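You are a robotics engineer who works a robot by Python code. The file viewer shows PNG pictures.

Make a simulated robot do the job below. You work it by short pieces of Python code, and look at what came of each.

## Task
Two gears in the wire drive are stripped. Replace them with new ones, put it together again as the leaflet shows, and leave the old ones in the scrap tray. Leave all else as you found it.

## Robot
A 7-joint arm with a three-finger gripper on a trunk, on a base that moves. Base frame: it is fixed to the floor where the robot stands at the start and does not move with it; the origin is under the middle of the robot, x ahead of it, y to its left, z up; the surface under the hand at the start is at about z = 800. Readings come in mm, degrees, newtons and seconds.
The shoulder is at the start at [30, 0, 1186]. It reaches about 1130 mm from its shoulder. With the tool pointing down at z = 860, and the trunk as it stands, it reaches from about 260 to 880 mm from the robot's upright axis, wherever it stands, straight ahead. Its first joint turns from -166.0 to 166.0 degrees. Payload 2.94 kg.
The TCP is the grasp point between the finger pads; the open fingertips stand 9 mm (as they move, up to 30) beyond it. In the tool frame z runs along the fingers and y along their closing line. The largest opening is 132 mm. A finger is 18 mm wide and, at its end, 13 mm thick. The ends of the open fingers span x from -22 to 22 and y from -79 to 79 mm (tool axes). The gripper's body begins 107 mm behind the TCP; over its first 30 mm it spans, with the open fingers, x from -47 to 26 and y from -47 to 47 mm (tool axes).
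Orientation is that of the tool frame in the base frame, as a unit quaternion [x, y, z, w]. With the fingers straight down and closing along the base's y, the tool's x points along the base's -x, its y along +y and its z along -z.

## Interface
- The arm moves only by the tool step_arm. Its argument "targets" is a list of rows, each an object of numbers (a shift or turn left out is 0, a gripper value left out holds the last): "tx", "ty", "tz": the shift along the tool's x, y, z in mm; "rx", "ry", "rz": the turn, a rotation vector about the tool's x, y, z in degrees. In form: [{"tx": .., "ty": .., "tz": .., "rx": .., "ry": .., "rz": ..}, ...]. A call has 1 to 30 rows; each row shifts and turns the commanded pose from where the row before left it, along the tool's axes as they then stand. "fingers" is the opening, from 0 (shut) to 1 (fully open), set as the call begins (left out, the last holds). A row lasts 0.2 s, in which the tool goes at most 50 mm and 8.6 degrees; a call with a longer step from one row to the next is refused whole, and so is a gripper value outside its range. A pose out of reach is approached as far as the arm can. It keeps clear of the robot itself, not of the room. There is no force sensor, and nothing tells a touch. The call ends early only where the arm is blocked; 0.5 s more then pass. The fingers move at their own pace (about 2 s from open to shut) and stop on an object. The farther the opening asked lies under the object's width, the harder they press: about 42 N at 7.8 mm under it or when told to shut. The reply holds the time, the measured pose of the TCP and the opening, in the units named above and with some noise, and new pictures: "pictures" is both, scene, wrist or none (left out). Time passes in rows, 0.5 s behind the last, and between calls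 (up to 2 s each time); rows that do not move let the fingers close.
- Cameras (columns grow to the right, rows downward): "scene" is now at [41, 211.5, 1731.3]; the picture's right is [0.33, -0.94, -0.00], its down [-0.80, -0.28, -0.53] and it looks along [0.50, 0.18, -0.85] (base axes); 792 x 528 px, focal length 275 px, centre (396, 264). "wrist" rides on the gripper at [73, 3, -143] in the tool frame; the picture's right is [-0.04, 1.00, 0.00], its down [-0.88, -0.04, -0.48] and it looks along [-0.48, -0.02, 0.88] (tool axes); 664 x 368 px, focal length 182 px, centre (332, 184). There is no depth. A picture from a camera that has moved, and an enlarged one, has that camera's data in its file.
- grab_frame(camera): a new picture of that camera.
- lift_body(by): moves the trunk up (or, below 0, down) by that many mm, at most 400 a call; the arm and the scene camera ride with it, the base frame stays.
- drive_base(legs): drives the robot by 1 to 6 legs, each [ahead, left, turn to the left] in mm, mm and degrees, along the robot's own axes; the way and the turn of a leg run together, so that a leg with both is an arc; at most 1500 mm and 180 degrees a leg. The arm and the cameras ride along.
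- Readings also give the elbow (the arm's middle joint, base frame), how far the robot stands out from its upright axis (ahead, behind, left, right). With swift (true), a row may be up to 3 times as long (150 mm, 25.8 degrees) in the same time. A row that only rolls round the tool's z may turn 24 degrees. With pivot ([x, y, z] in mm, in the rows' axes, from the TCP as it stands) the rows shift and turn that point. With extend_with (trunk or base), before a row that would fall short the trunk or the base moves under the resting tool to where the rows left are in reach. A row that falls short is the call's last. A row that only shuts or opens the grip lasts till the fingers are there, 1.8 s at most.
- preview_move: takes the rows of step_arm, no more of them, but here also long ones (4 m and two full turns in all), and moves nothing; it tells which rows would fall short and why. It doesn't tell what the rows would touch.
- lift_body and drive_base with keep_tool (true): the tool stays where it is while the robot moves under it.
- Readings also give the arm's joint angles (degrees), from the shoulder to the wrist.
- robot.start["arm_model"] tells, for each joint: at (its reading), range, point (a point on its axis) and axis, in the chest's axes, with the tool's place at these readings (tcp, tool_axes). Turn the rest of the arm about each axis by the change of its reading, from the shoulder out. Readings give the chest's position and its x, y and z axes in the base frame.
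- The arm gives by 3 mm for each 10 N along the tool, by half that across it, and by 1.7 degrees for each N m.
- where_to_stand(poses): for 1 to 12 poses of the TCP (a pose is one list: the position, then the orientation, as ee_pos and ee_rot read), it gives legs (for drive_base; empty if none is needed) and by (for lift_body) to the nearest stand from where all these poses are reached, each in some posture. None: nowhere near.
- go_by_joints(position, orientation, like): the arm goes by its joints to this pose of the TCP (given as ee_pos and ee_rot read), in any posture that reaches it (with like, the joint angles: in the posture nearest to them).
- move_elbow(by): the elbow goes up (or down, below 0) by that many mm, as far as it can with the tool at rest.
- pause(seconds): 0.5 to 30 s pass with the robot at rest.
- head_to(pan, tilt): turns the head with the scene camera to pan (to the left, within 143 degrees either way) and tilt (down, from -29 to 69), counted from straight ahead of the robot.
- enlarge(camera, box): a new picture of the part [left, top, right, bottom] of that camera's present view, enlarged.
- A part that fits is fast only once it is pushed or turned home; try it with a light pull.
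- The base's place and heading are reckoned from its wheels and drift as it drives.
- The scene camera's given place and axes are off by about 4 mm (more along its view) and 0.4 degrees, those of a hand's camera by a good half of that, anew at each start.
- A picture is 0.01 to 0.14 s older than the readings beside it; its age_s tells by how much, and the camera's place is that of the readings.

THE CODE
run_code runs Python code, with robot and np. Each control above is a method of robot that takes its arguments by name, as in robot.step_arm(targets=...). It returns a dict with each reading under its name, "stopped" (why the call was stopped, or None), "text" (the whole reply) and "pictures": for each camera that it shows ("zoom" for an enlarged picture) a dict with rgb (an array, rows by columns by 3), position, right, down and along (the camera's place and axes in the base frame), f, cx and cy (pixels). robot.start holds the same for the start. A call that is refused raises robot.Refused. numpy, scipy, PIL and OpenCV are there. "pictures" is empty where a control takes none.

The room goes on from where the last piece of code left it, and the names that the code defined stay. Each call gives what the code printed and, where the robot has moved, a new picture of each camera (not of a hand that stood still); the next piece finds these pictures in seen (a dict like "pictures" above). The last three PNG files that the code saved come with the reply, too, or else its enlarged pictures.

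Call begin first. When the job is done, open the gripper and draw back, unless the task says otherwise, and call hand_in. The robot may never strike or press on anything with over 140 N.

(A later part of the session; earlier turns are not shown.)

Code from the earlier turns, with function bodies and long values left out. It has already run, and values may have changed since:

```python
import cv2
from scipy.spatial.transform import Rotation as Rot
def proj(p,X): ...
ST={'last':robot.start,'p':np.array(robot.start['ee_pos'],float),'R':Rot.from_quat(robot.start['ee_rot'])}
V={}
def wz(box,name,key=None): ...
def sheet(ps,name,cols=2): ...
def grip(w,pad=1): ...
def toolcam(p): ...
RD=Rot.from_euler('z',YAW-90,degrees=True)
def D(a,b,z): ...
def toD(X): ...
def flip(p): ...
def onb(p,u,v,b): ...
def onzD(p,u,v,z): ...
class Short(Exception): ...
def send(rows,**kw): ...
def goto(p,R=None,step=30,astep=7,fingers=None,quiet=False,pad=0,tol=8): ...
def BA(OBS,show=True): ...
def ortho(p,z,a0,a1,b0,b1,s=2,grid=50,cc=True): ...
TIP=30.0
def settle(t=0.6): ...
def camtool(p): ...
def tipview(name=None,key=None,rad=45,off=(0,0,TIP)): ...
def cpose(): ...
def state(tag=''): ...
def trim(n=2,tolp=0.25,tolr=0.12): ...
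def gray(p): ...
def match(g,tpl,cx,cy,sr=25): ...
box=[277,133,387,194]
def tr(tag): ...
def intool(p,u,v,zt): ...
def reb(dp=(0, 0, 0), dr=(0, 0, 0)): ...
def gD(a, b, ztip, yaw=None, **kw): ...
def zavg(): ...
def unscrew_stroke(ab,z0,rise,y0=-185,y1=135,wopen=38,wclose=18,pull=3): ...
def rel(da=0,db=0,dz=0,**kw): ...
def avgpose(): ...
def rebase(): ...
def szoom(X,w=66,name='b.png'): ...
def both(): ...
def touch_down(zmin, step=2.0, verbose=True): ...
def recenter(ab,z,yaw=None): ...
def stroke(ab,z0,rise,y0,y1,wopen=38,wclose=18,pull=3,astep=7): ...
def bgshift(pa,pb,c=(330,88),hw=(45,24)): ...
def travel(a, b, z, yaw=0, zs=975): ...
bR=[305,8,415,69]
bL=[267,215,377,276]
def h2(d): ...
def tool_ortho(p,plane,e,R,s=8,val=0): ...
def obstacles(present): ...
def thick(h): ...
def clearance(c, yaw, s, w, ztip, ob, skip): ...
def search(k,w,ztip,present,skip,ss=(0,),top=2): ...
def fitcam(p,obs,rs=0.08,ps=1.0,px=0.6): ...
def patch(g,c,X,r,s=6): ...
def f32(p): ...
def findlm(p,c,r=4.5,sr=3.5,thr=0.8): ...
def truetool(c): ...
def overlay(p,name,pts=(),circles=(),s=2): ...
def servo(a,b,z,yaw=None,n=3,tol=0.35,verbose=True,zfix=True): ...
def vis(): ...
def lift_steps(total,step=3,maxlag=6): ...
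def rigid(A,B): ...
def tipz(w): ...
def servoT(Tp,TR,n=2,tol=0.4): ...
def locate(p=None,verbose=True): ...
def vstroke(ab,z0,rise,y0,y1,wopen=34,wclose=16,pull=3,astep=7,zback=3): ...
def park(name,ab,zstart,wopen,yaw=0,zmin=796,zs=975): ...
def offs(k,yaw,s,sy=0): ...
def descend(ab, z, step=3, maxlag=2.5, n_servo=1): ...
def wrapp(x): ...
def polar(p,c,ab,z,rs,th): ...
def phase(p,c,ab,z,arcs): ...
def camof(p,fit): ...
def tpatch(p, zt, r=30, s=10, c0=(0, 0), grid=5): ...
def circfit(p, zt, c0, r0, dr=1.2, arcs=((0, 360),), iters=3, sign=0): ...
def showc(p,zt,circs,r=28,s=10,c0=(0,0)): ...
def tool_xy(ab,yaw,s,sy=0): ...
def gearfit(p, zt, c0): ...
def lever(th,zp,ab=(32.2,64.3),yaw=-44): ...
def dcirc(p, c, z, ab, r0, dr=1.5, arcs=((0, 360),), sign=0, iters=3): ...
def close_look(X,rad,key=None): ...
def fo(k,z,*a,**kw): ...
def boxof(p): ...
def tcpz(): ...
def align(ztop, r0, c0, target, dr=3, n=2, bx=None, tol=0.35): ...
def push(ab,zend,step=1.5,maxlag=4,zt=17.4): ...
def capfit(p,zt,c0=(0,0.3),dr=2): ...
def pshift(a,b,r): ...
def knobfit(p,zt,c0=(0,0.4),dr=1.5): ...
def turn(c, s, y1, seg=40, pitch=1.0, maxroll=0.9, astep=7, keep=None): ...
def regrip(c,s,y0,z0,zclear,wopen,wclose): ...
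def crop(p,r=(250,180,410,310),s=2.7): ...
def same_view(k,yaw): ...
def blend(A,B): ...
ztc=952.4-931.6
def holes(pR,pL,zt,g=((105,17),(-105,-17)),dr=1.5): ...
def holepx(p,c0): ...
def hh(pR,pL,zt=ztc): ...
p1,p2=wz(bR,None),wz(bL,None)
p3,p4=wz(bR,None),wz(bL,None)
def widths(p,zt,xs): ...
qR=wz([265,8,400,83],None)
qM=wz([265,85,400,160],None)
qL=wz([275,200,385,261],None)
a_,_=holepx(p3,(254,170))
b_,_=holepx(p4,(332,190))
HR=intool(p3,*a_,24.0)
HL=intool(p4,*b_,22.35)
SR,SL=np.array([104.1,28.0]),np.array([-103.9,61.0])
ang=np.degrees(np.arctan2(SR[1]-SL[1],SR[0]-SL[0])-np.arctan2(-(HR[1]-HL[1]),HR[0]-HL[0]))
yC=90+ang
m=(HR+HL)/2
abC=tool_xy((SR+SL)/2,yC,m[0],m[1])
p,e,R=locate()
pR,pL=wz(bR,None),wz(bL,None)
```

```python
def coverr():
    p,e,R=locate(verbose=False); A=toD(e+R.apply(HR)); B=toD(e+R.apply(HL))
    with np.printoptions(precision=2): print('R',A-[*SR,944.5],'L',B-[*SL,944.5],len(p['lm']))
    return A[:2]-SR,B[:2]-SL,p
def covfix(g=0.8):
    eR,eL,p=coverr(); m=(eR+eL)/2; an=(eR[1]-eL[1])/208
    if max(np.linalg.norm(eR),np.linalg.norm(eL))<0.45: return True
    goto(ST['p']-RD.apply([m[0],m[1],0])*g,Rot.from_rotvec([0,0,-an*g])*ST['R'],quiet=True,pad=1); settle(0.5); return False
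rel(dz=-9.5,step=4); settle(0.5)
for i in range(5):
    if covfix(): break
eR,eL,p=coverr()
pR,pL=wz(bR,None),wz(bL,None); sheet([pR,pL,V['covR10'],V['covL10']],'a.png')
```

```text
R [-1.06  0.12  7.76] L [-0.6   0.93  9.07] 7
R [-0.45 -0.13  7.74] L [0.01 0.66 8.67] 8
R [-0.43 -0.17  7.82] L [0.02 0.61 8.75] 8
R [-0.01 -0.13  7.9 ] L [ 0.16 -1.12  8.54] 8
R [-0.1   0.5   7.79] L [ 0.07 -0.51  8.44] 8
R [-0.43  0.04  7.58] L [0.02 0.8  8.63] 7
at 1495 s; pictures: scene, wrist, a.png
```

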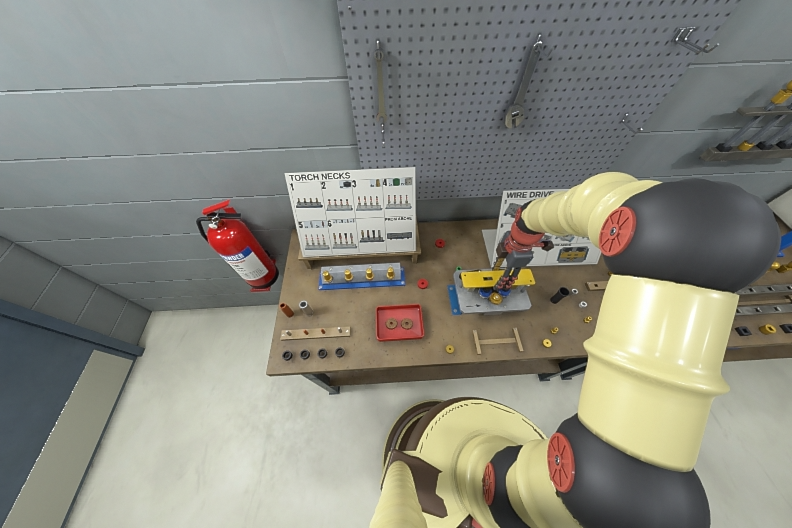

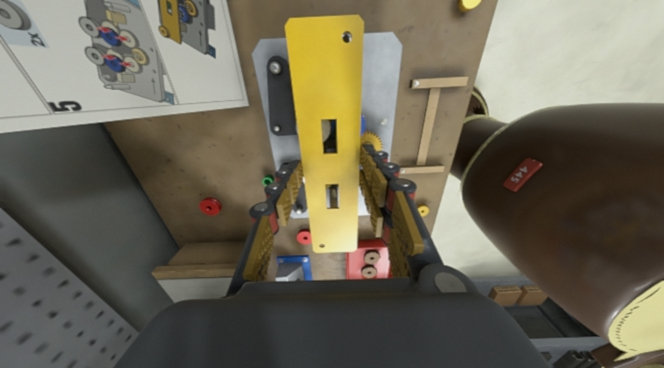

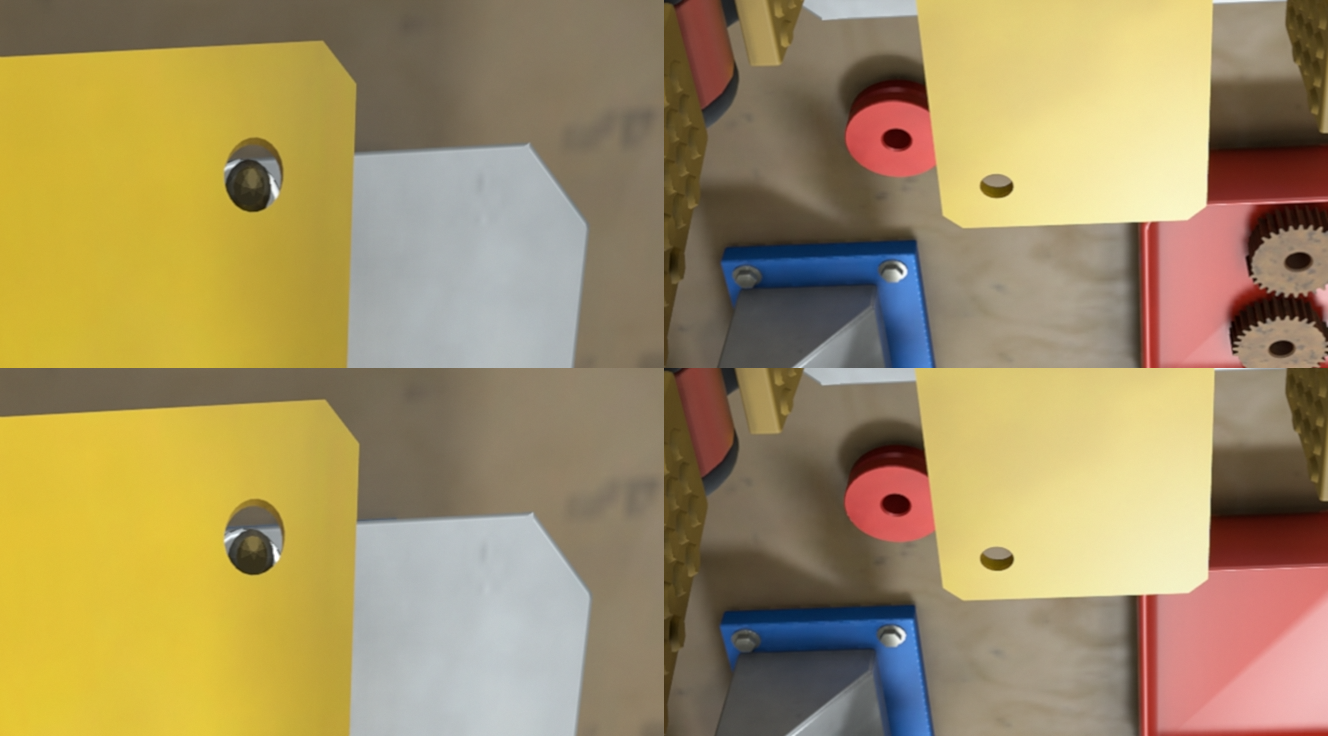

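```python
ims=[]
rel(db=-0.3,dz=-2)
for i in range(6):
    rel(dz=-1.7); settle(0.5); print('cmd %.1f'%(ST['p'][2]-TIP),end=' '); eR,eL,p=coverr()
    pR,pL=wz(bR,None),wz(bL,None); s1=pshift(p3,pR,(290,25,370,100)); s2=pshift(p4,pL,(490,195,545,235)); print('   slip',s1,s2)
    ims+= [crop(pR,(180,100,340,250),2),crop(pL,(270,140,390,252),2.66)]
    if abs(s1[1])>3 or abs(s2[1])>3: break
sheet(ims,'a.png',4)
```

```text
cmd 941.8 R [-0.26 -0.85  4.31] L [ 0.19 -0.09  5.13] 7
   slip (-0.08, 0.04, 1.0) (-0.48, -0.02, 0.96)
cmd 940.1 R [-0.27 -0.93  2.13] L [ 0.17 -0.22  2.96] 7
   slip (-0.06, 0.04, 1.0) (-0.66, 0.18, 0.94)
cmd 938.4 R [-0.43 -0.86  0.73] L [-0.01 -0.22  1.52] 7
   slip (-0.09, 0.02, 1.0) (-0.6, -0.03, 0.92)
cmd 936.7 R [ 0.22 -0.87 -1.18] L [ 0.53 -0.95 -0.55] 7
   slip (-0.14, 0.04, 1.0) (-0.03, -0.34, 0.93)
cmd 935.0 R [-0.44 -0.88 -3.44] L [-0.04 -0.41 -2.61] 7
   slip (-0.11, 0.02, 1.0) (0.17, -0.28, 0.94)
cmd 933.3 R [ 0.65 -0.47 -4.7 ] L [ 1.09  0.24 -3.66] 7
   slip (-0.1, 0.02, 1.0) (0.47, -0.09, 0.98)
at 1502 s; pictures: scene, wrist, a.png
```

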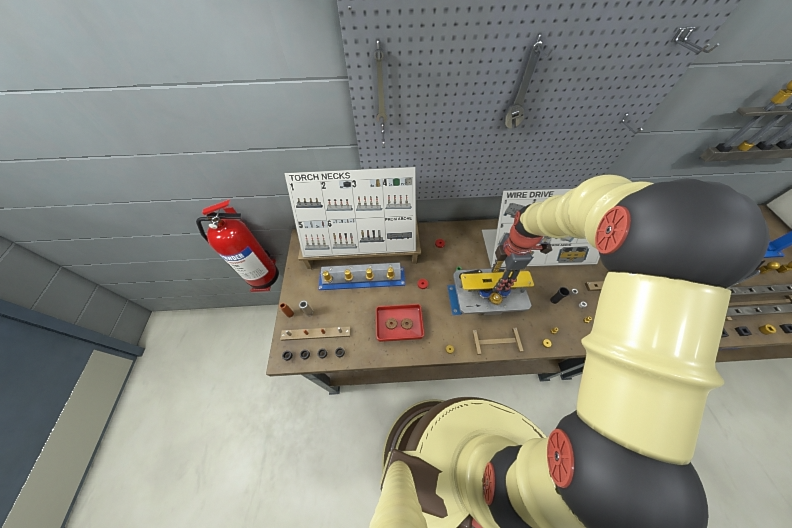

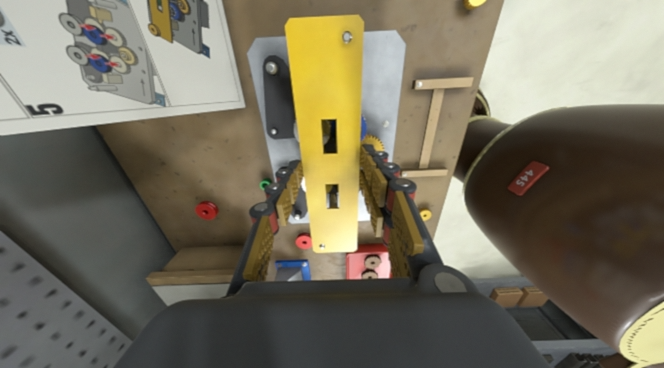

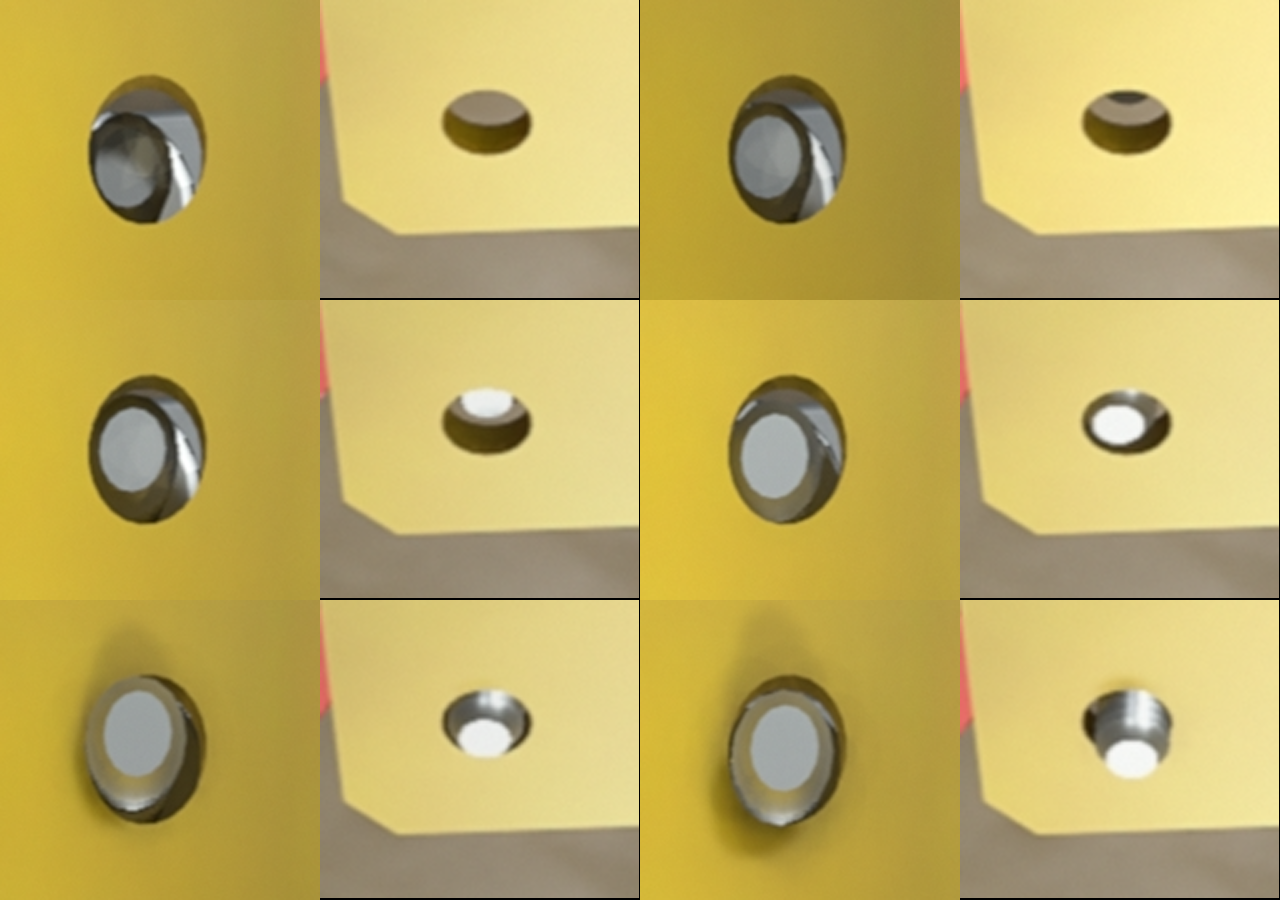

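```python
rel(db=0.4,dz=-2.3)
for i in range(5):
    rel(dz=-1.7); settle(0.5); print('cmd %.1f'%(ST['p'][2]-TIP),end=' '); eR,eL,p=coverr(); t=vis()[0]
    pR,pL=wz(bR,None),wz(bL,None); s1=pshift(p3,pR,(300,25,370,90)); s2=pshift(p4,pL,(490,195,545,235)); print('   slip',s1,s2,t)
    if t[2]-(ST['p'][2]-TIP)>2: break
sheet([pR,pL],'a.png')
```

```text
cmd 929.3 R [ 0.38  0.53 -8.73] L [ 0.71  0.59 -7.85] 8
   slip (-0.11, 0.05, 1.0) (0.64, -0.05, 1.0) [  1.4  45.2 929.4]
cmd 927.6 R [  0.66   0.51 -10.91] L [ 0.95  0.27 -9.77] 8
   slip (-0.18, 0.09, 1.0) (0.72, -0.02, 1.0) [  1.7  45.1 927.3]
cmd 925.9 R [  0.18   0.63 -11.69] L [  0.51   0.66 -10.74] 8
   slip (-0.19, 0.09, 1.0) (0.73, -0.02, 1.0) [  1.2  45.3 926.5]
cmd 924.2 R [  0.53  -0.3  -12.77] L [  0.95   0.34 -12.64] 8
   slip (-0.45, -0.57, 1.0) (0.86, -0.86, 1.0) [  1.7  44.7 925. ]
cmd 922.5 R [  0.18   0.05 -13.12] L [  0.59   0.58 -12.38] 8
   slip (0.2, -1.46, 1.0) (0.78, -1.92, 1.0) [  1.3  45.  924.9]
at 1507 s; pictures: scene, wrist, a.png
```

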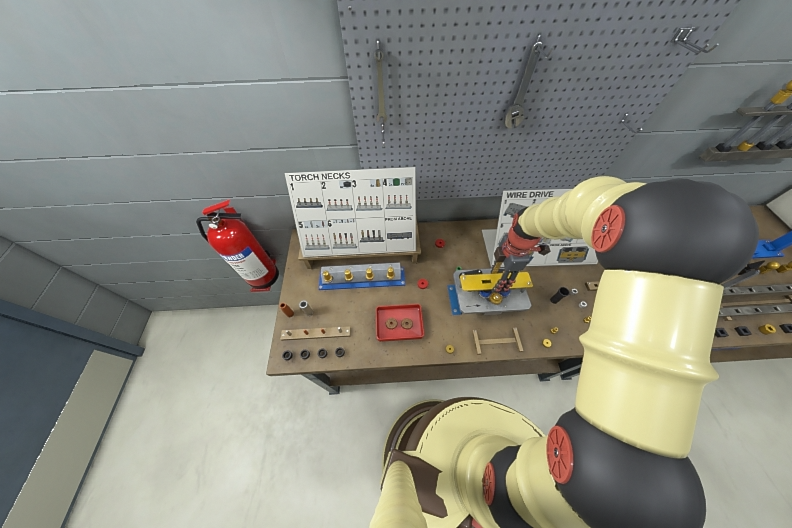

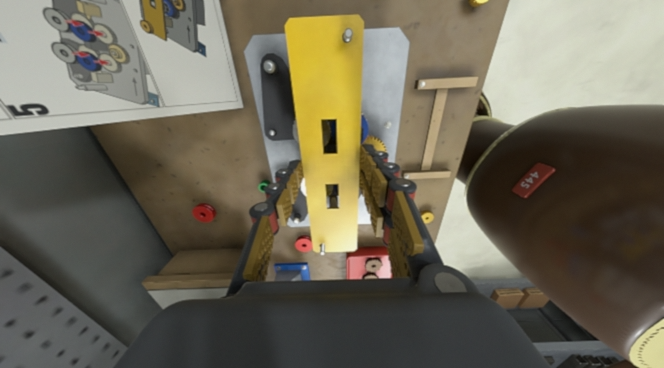

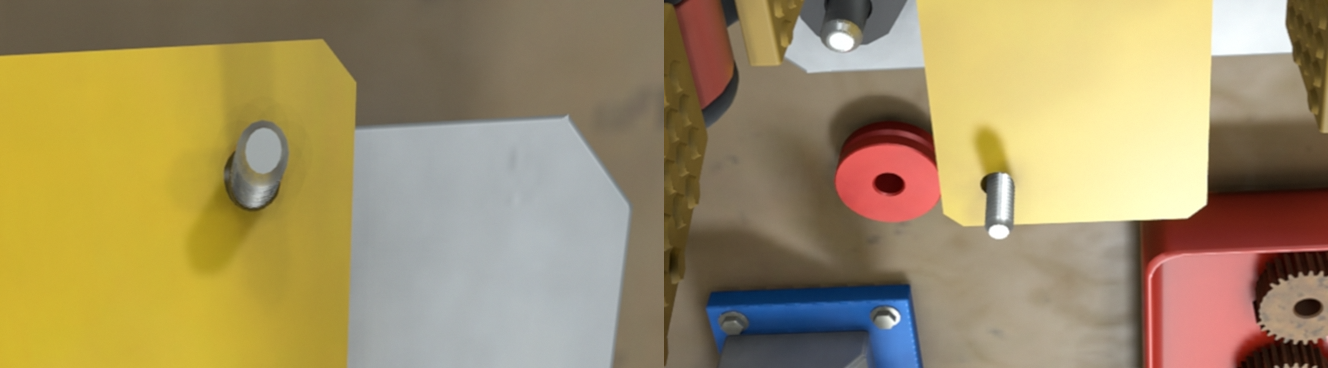

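```python
rel(dz=2.3); print(grip(66)); settle(); rel(dz=25,step=6); rel(dz=25); grip(40)
travel(163.7,-138.7,825,0); state()
p=wz(box,None); zt=tcpz()-815.3
c,r,e=circfit(p,zt,(0,0),12.3,dr=3.5,arcs=((90,270),)); print(c,r,e); c2,r2,e2=circfit(p,zt,c,3.4,dr=1.2); print(c2,r2,e2)
sheet([p,showc(p,zt,[(c,r),(c2,r2)],c0=(0,0),s=6),V['nutRpark'],V['nutLpark'],V['studR']],'a.png')
```

```text
66.6
 tip [ 164.65 -138.34  823.76] -cmd [ 0.95  0.36 -1.24] roterr [ 0.05  0.13 -0.31] | read-cmd [ 0.18  0.15 -2.2 ] w 40.1
[0.7 2.2] 12.792231066627828 0.07578613695735381
[0.4 2.5] 3.3232873815503607 0.006327537765549174
at 1520 s; pictures: scene, wrist, a.png
```

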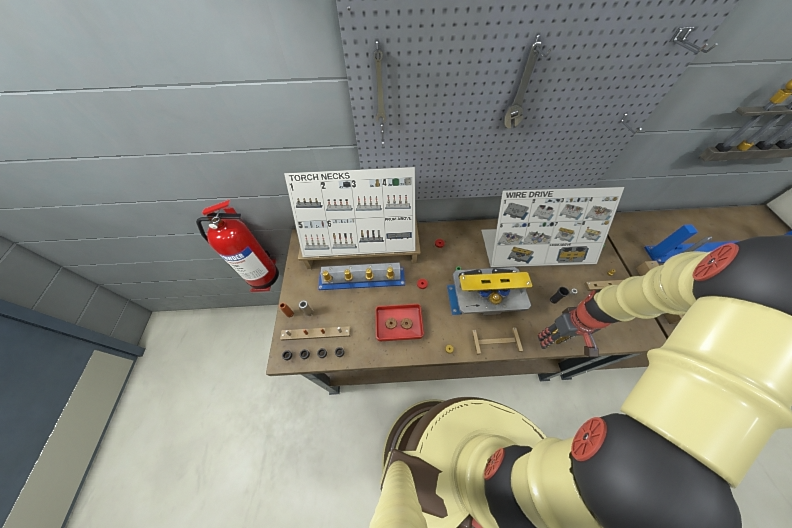

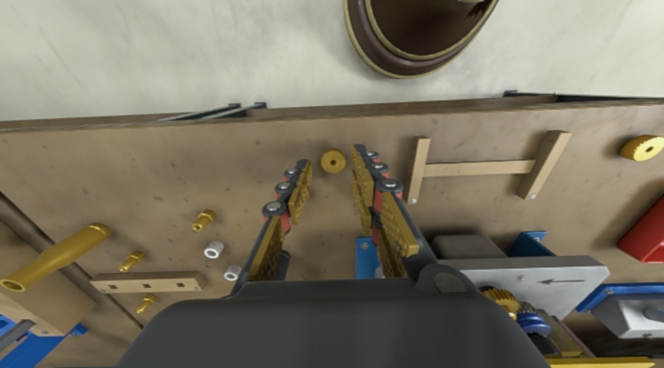

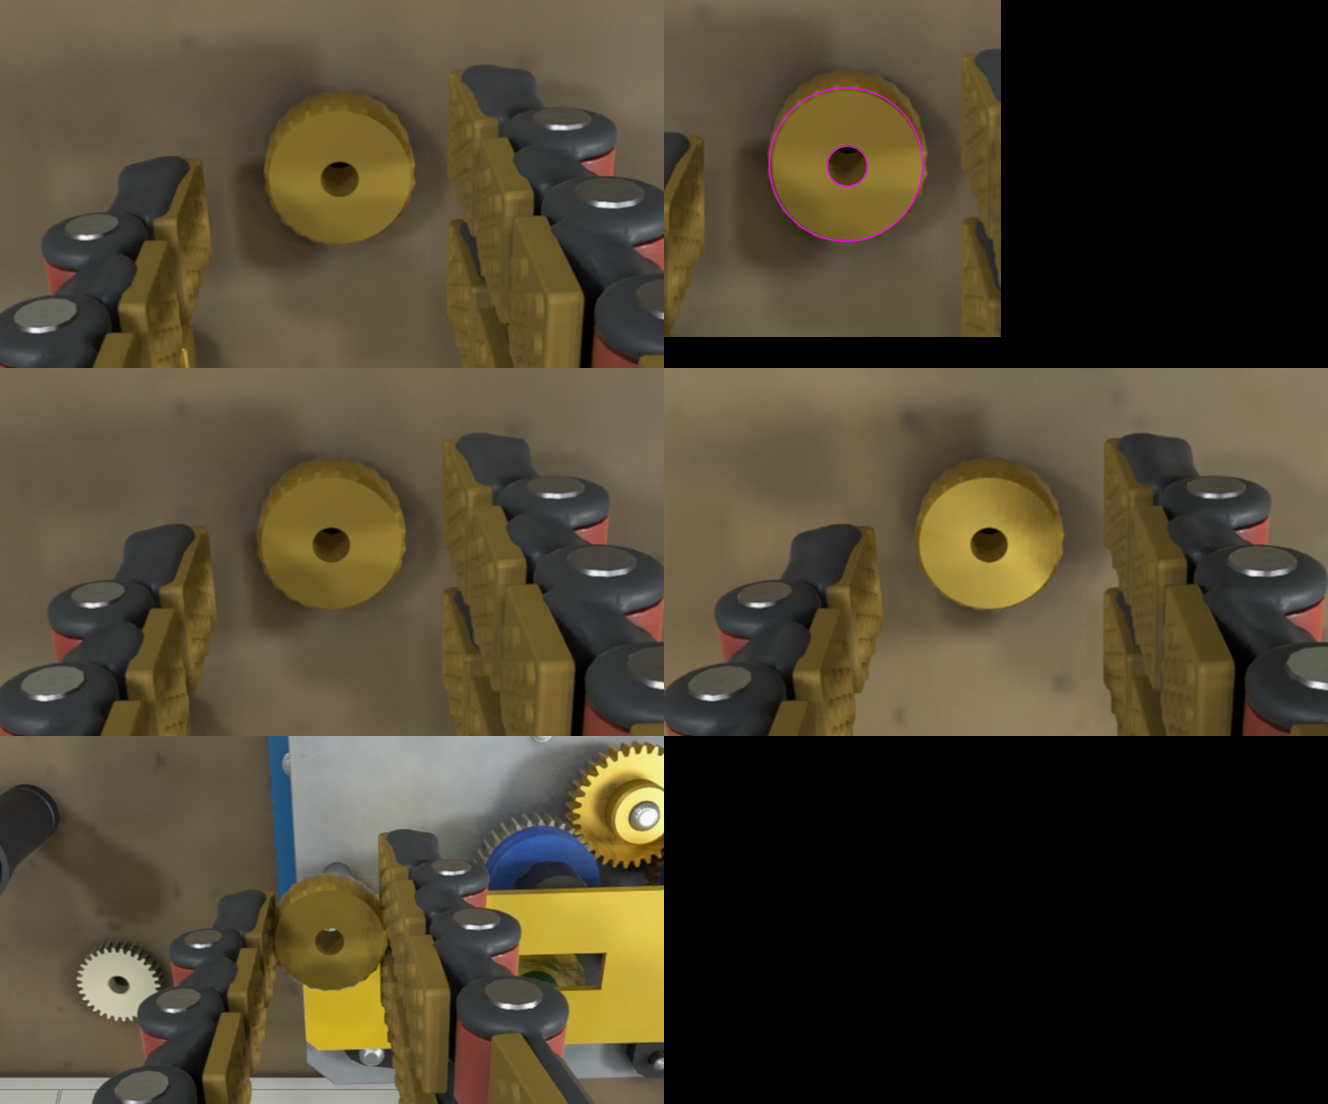

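```python
def nutfit(p,zt,c0=(0,0.4),dr=2):
    c,r,e=circfit(p,zt,c0,12.6,dr=dr,arcs=((90,270),)); return circfit(p,zt,c,3.3,dr=1.2)
def picknut():
    global zt
    with np.printoptions(precision=2):
      for z in [812,803.5]:
        gD(*toD(ST['p'])[:2],z,quiet=True,step=5); settle(0.5)
        for i in range(3):
            p=wz(box,None); zt=(ST['p'][2]+tcpz())/2-815.3; c,r,e=nutfit(p,zt,dr=2.5); print(z,c,round(r,2),round(e,2),round(zt,1))
            d=c-[0,0.45]; assert abs(r-3.3)<0.4
            if np.linalg.norm(d)<0.55 or i==2 or (z>810 and i==1): break
            goto(ST['p']+ST['R'].apply([d[0]*0.75,d[1]*0.75,0]),quiet=True,step=5,pad=1); settle(0.5)
      p0=wz(box,None)
      print(grip(18)); settle(); pa=wz(box,None); state()
      rel(dz=15,step=5); settle(); pb=wz(box,None); rel(dz=40,step=12); settle(); pc=wz(box,None)
      for p in [p0,pa,pb,pc]: print(circfit(p,zt,(0,0.4),3.3,dr=1.5))
    return [p0,pa,pc]
rebase(); goto(ST['p']+ST['R'].apply([0.4,2.0,0]),quiet=True,step=5); settle(0.5)
ims=picknut(); sn=circfit(ims[-1],zt,(0,0.4),3.3,dr=1.5)[0]; ztn=zt
yN=130; ab=tool_xy(SR,yN,*sn)
gD(*toD(ST['p'])[:2],990,quiet=True); travel(*ab,985,yN,zs=990); p,e,R=locate()
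pz=close_look(D(*SR,940),26)
overlay(pz,'b.png',[],[(*SR,944.5,2.1),(*SR,931.6,3)])
sheet(ims+[p],'a.png'); print(ST['last']['text'])
```

```text
812 [ 1.12 -0.17] 3.31 0.01 27.1
812 [-0.25  0.45] 3.32 0.0 27.1
803.5 [-0.54  1.04] 3.31 0.01 19.3
803.5 [-0.25  0.34] 3.32 0.01 19.8
25.4
 tip [ 161.86 -138.88  805.21] -cmd [-0.47  0.35  1.71] roterr [-0.11  0.05  0.04] | read-cmd [-1.33 -0.14  1.5 ] w 25.4
(array([-0.25,  0.33]), np.float64(3.3274334600563913), 0.004861021312024372)
(array([-0.04,  0.74]), np.float64(3.346748855952713), 0.009660598187568592)
(array([-0.03,  0.74]), np.float64(3.352930667019662), 0.011579132780303869)
(array([-0.05,  0.74]), np.float64(3.3460971245307087), 0.010148687179548865)
locate 9 / 9 rms 0.93 tip [104.74  29.3  984.49] -cmd [ 1.08  0.7  -0.51] rot [ 0.11 -0.21 -0.11]
locate 9 / 9 rms 0.94 tip [104.75  29.3  984.49] -cmd [ 1.08  0.7  -0.51] rot [ 0.11 -0.21 -0.11]
clock: 1540.5
ee_pos: [585.0, -47.6, 1013.2]
ee_rot: [0.972, -0.233, 0.002, 0.001]
width: 25.4
joint angles: [4.9, 11.7, 30.8, 91.9, -0.1, 45.1, -157.9]
elbow: [258.6, -18.0, 1547.2]
trunk travel left (down, up): [-254.0, 286.0]
robot x, y, heading: [1.5, -0.5, 0.1]
stands out: [674.0, 270.0, 298.0, 270.0]
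chest position: [5.8, 0.5, 1189.3]
chest axes: [[1.0, 0.0, -0.0047], [0.0, 1.0, -0.0006], [0.0047, 0.0006, 1.0]]
head pan, tilt: [19.3, 57.9]
at 1541 s; pictures: scene, wrist, b.png, a.png
```

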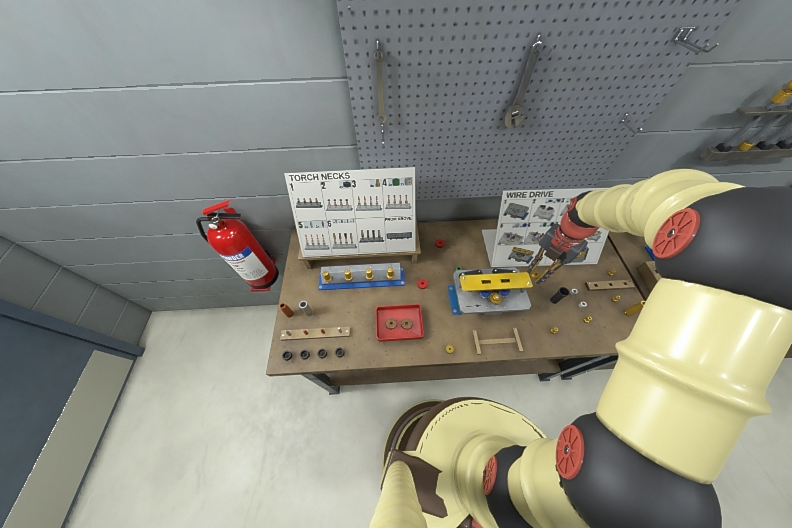

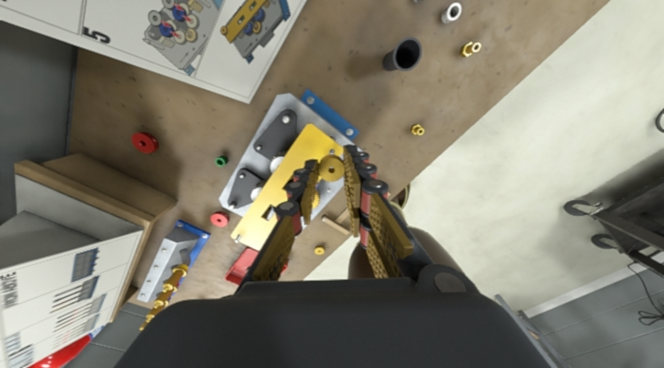

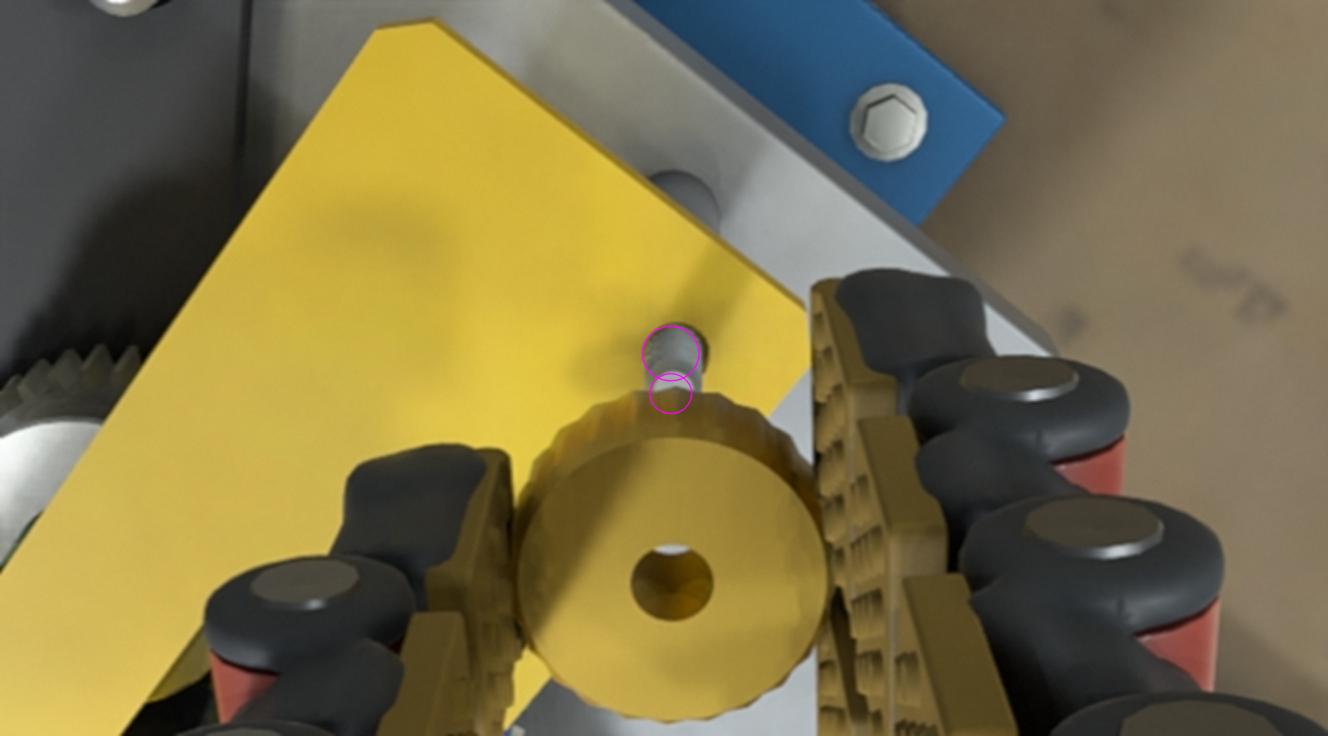

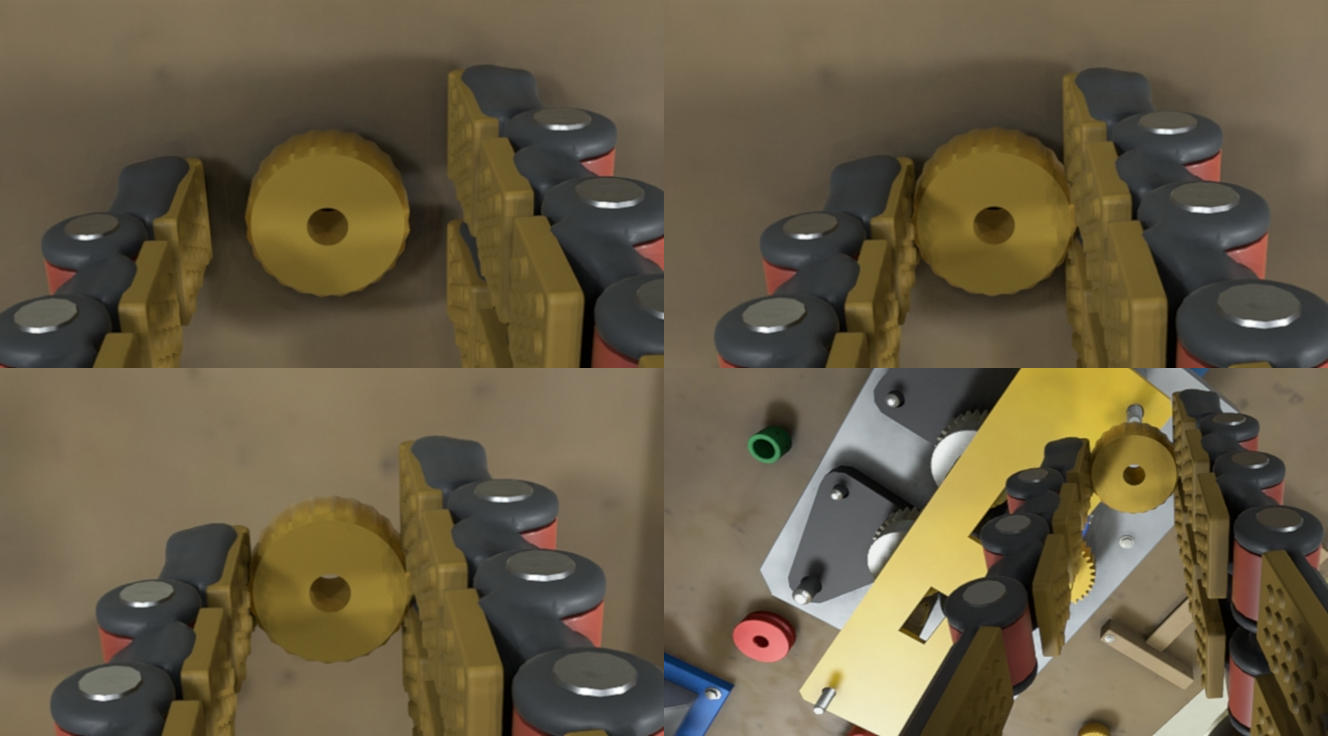

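```python
sn=(-0.3,0.7); ab=tool_xy(SR,yN,*sn)
gD(*ab,953,quiet=True,step=8); settle(0.5); servo(*ab,953,n=3)
ims=[wz(box,None)]
for z in [946,941,937.5]:
    ok=descend(ab,z,step=1.8,maxlag=2.2); ims.append(wz(box,None))
    if not ok: break
sheet(ims,'a.png')
```

```text
servo 7 err [ 1.78 -0.11 -0.69] rot [ 0.14 -0.22 -0.1 ]
servo 6 err [-0.08 -0.46 -0.24] rot [ 0.07 -0.2  -0.08]
servo 8 err [-0.52  0.49  0.16] rot [ 0.09 -0.22 -0.11]
servo 8 err [ 0.13  0.18 -0.57] rot [ 0.07 -0.17 -0.1 ]
  down 951.2 err [ 0.2  0.4 -1. ] 8
  down 949.4 err [ 0.6  0.6 -0.4] 7
  down 947.6 err [ 0.9 -0.1 -1.1] 8
  down 946 err [-0.6  0.3  0. ] 8
  down 944.2 err [-0.3  0.2  0.1] 9
  down 942.4 err [-0.1  0.2  0. ] 8
  down 941 err [ 0.3 -0.1 -0.7] 7
  down 939.2 err [-0.2  0.3 -0.3] 7
  down 937.5 err [0.  0.  0.9] 7
at 1550 s; pictures: scene, wrist, a.png
```

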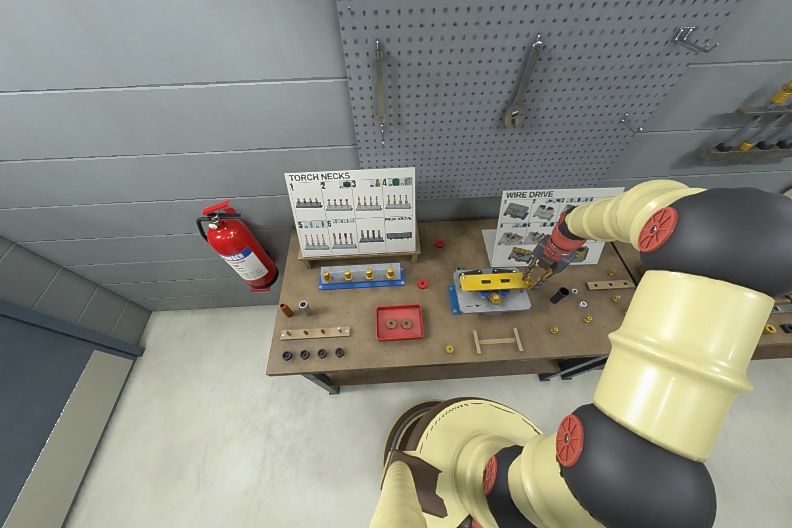

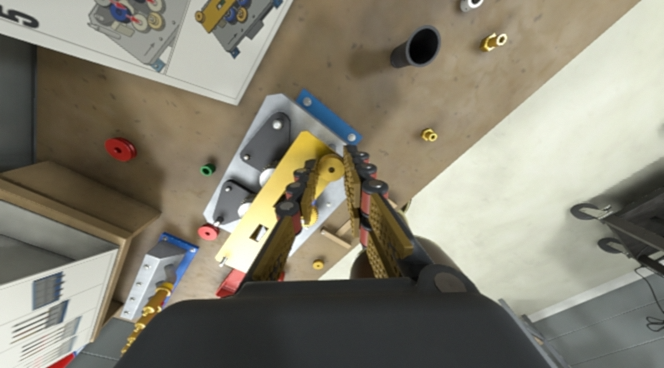

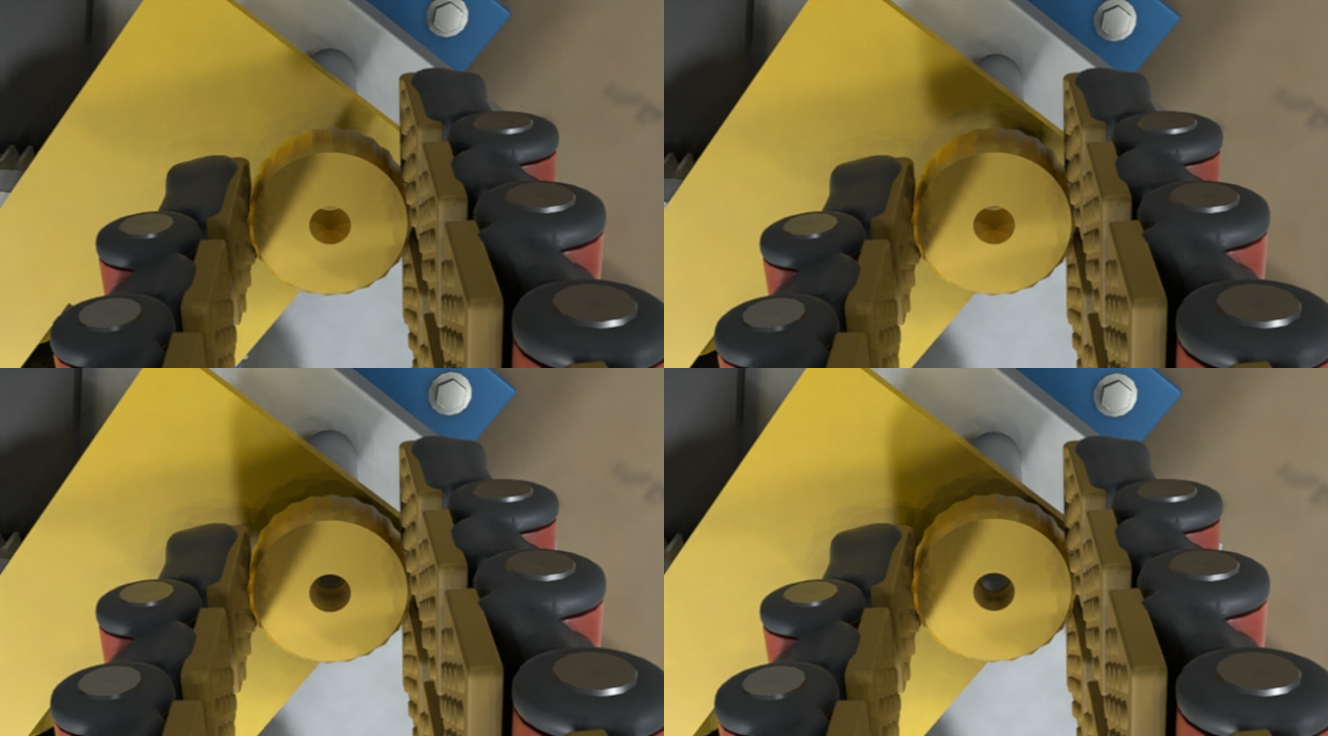

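```python
gD(*ab,936.7,quiet=True); settle(0.5); print(vis()[0])
ims=[]; t=turn(SR,sn,-180,seg=52,keep=ims,maxroll=1.2); totR=yN-ST['yaw']; print(totR)
z0=ST['p'][2]; qa=wz(box,None); t0=vis()[0]
rel(dz=4.5); settle(0.5); qb=wz(box,None); t1=vis()[0]; print('pull',t0,t1,ST['p'][2]-TIP); rel(dz=-3)
sheet([ims[0],ims[2],qa,qb],'a.png')
```

```text
[104.1  28.7 938.6]
  yaw 78 z 938.7 err [-0.18 -0.03  2.17] rot [-0.02 -0.15 -0.09] read -0.19 8 w 25.4
  yaw 26 z 938.4 err [-0.23  0.33  1.95] rot [ 0.01  0.01 -0.23] read -0.22 9 w 25.4
  yaw -26 z 938.2 err [0.06 0.47 1.89] rot [ 0.07 -0.2  -0.16] read -0.01 9 w 25.4
  yaw -78 z 938.0 err [0.38 0.05 1.85] rot [ 0.04 -0.2   0.07] read 0.08 9 w 25.4
  yaw -130 z 938.3 err [ 0.37 -0.04  2.31] rot [-0.15 -0.2  -0.19] read -0.14 10 w 25.4
  yaw -180 z 938.0 err [ 0.3  -0.18  2.17] rot [ 0.1  -0.01 -0.26] read -0.19 15 w 25.4
310.0
pull [103.7  28.1 938. ] [103.7  28.1 938.1] 940.338888888889
at 1567 s; pictures: scene, wrist, a.png
```

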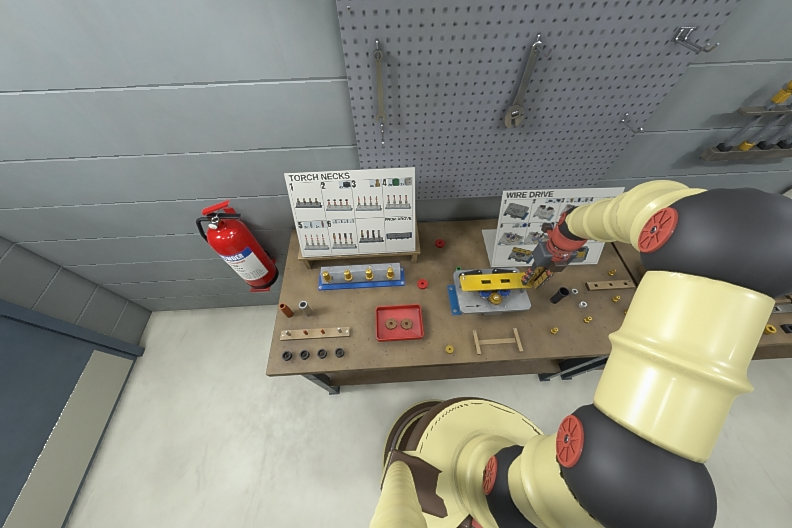

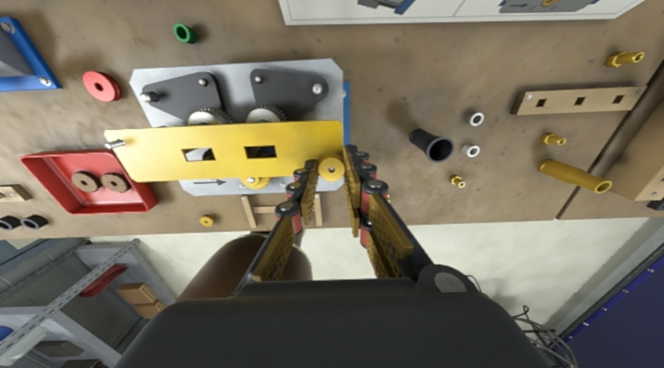

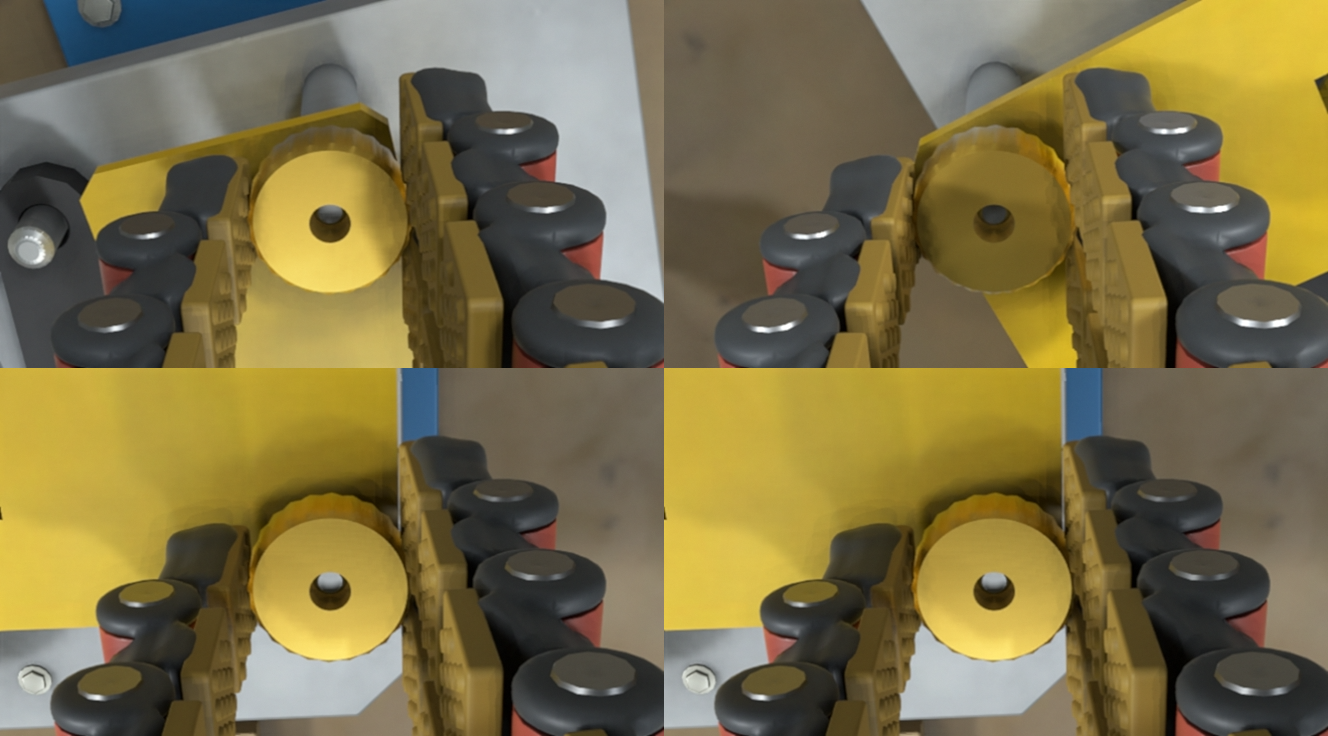

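```python
ims=[]
for k in range(2):
    ims.append(regrip(SR,(-0.3,0.6),130,936.3,939,38,18))
    t=turn(SR,(-0.3,0.6),-180,seg=62,maxroll=0.9); ims.append(wz(box,None)); totR+=130-ST['yaw']; print('total',totR)
    if t: break
sheet(ims,'a.png')
```

```text
regrip w 25.8 err [ 0.1 -0.2 -0. ]
  yaw 68 z 936.2 err [-0.33  0.28  0.11] rot [ 0.26 -0.04 -0.05] read -0.02 7 w 25.8
  yaw 6 z 935.8 err [-0.05  0.65 -0.14] rot [ 0.28 -0.22 -0.35] read -0.30 10 w 25.8
  yaw -56 z 936.0 err [0.42 0.07 0.18] rot [ 0.34 -0.25 -0.36] read -0.39 8 w 25.8
  yaw -118 z 935.7 err [ 0.31 -0.24  0.12] rot [ 0.25 -0.15 -0.2 ] read -0.09 8 w 25.8
  yaw -180 z 936.2 err [ 0.38 -0.01  0.73] rot [ 0.15 -0.08 -0.2 ] read -0.19 15 w 25.8
total 620.0
regrip w 25.8 err [ 0.9 -0.2  0.2]
  yaw 68 z 936.6 err [ 0.05 -0.47  0.44] rot [ 0.05 -0.07 -0.02] read -0.18 5 w 25.8
  yaw 6 z 935.9 err [-0.57  0.   -0.1 ] rot [-0.08  0.03 -0.16] read -0.19 11 w 25.8
  yaw -56 z 935.8 err [-0.3   0.28  0.05] rot [ 0.04  0.21 -0.15] read -0.14 8 w 25.8
  yaw -118 z 935.8 err [0.15 0.62 0.19] rot [0.02 0.11 0.13] read 0.23 8 w 25.8
  yaw -180 z 935.7 err [0.7  0.24 0.24] rot [ 0.19 -0.01 -0.32] read -0.31 16 w 25.8
total 930.0
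at 1624 s; pictures: scene, wrist, a.png
```

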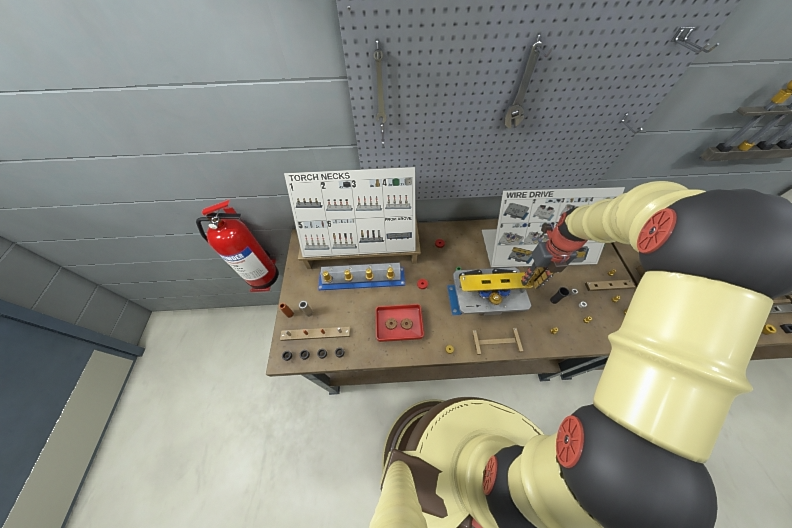

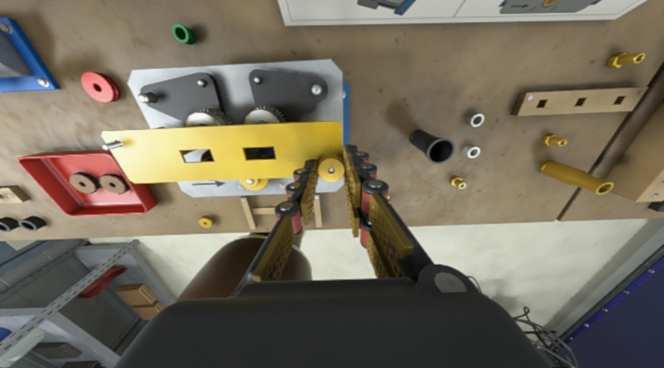

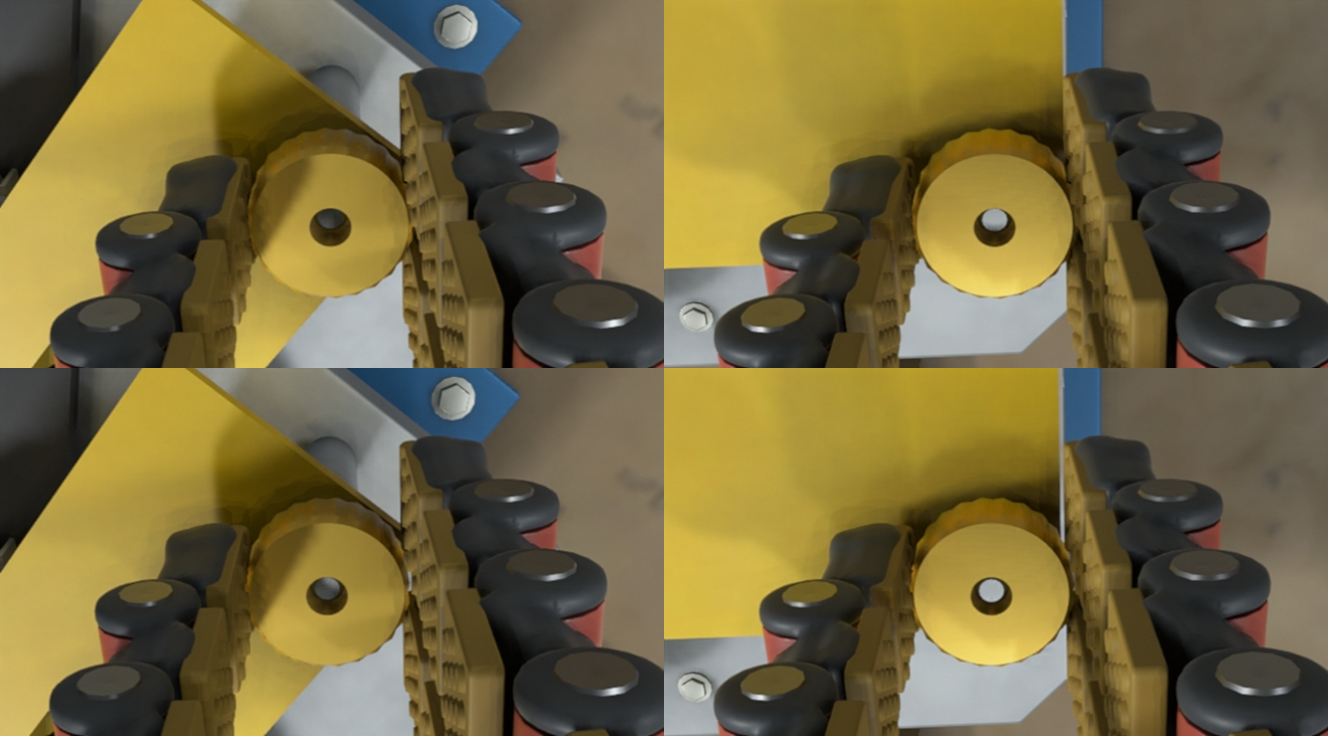

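```python
ims=[regrip(SR,(-0.3,0.6),40,936.0,939,38,17)]
t=turn(SR,(-0.3,0.6),-70,seg=37,maxroll=0.9)
ks=[wz(box,None)]
t=turn(SR,(-0.3,0.6),-160,seg=10,maxroll=1.3,keep=ks); print('total',totR+40-ST['yaw'])
sheet([crop(p,(245,195,415,305),2.5) for p in ks],'a.png',3)
```

```text
regrip w 25.6 err [-0.4  0.3 -0.2]
  yaw 3 z 935.5 err [-0.37  0.47 -0.36] rot [ 0.15  0.24 -0.05] read 0.09 8 w 25.6
  yaw -34 z 935.5 err [ 0.07  0.45 -0.29] rot [0.25 0.02 0.2 ] read 0.30 10 w 25.6
  yaw -70 z 935.4 err [ 0.33  0.43 -0.25] rot [ 0.21 -0.06  0.2 ] read 0.18 8 w 25.6
  yaw -80 z 935.4 err [ 0.39  0.24 -0.23] rot [ 0.26 -0.26  0.36] read 0.39 9 w 25.6
  yaw -90 z 935.5 err [ 0.34  0.25 -0.13] rot [ 0.33  0.09 -0.06] read -0.05 9 w 25.6
  yaw -100 z 935.7 err [0.49 0.21 0.04] rot [0.33 0.09 0.01] read 0.09 9 w 25.6
  yaw -110 z 935.6 err [0.49 0.13 0.02] rot [0.35 0.03 0.01] read 0.09 9 w 25.6
  yaw -120 z 935.7 err [0.49 0.09 0.1 ] rot [ 0.41 -0.1   0.29] read 0.36 8 w 25.6
  yaw -130 z 935.9 err [0.44 0.15 0.33] rot [0.56 0.23 0.19] read 0.27 10 w 25.6
  yaw -140 z 935.8 err [0.39 0.02 0.31] rot [0.37 0.09 0.4 ] read 0.45 10 w 25.6
  yaw -150 z 935.7 err [0.39 0.24 0.25] rot [0.37 0.06 0.24] read 0.34 12 w 25.6
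  yaw -160 z 935.7 err [0.51 0.06 0.26] rot [ 0.32 -0.01  0.29] read 0.39 13 w 25.6
total 1130.0
at 1655 s; pictures: scene, wrist, a.png
```

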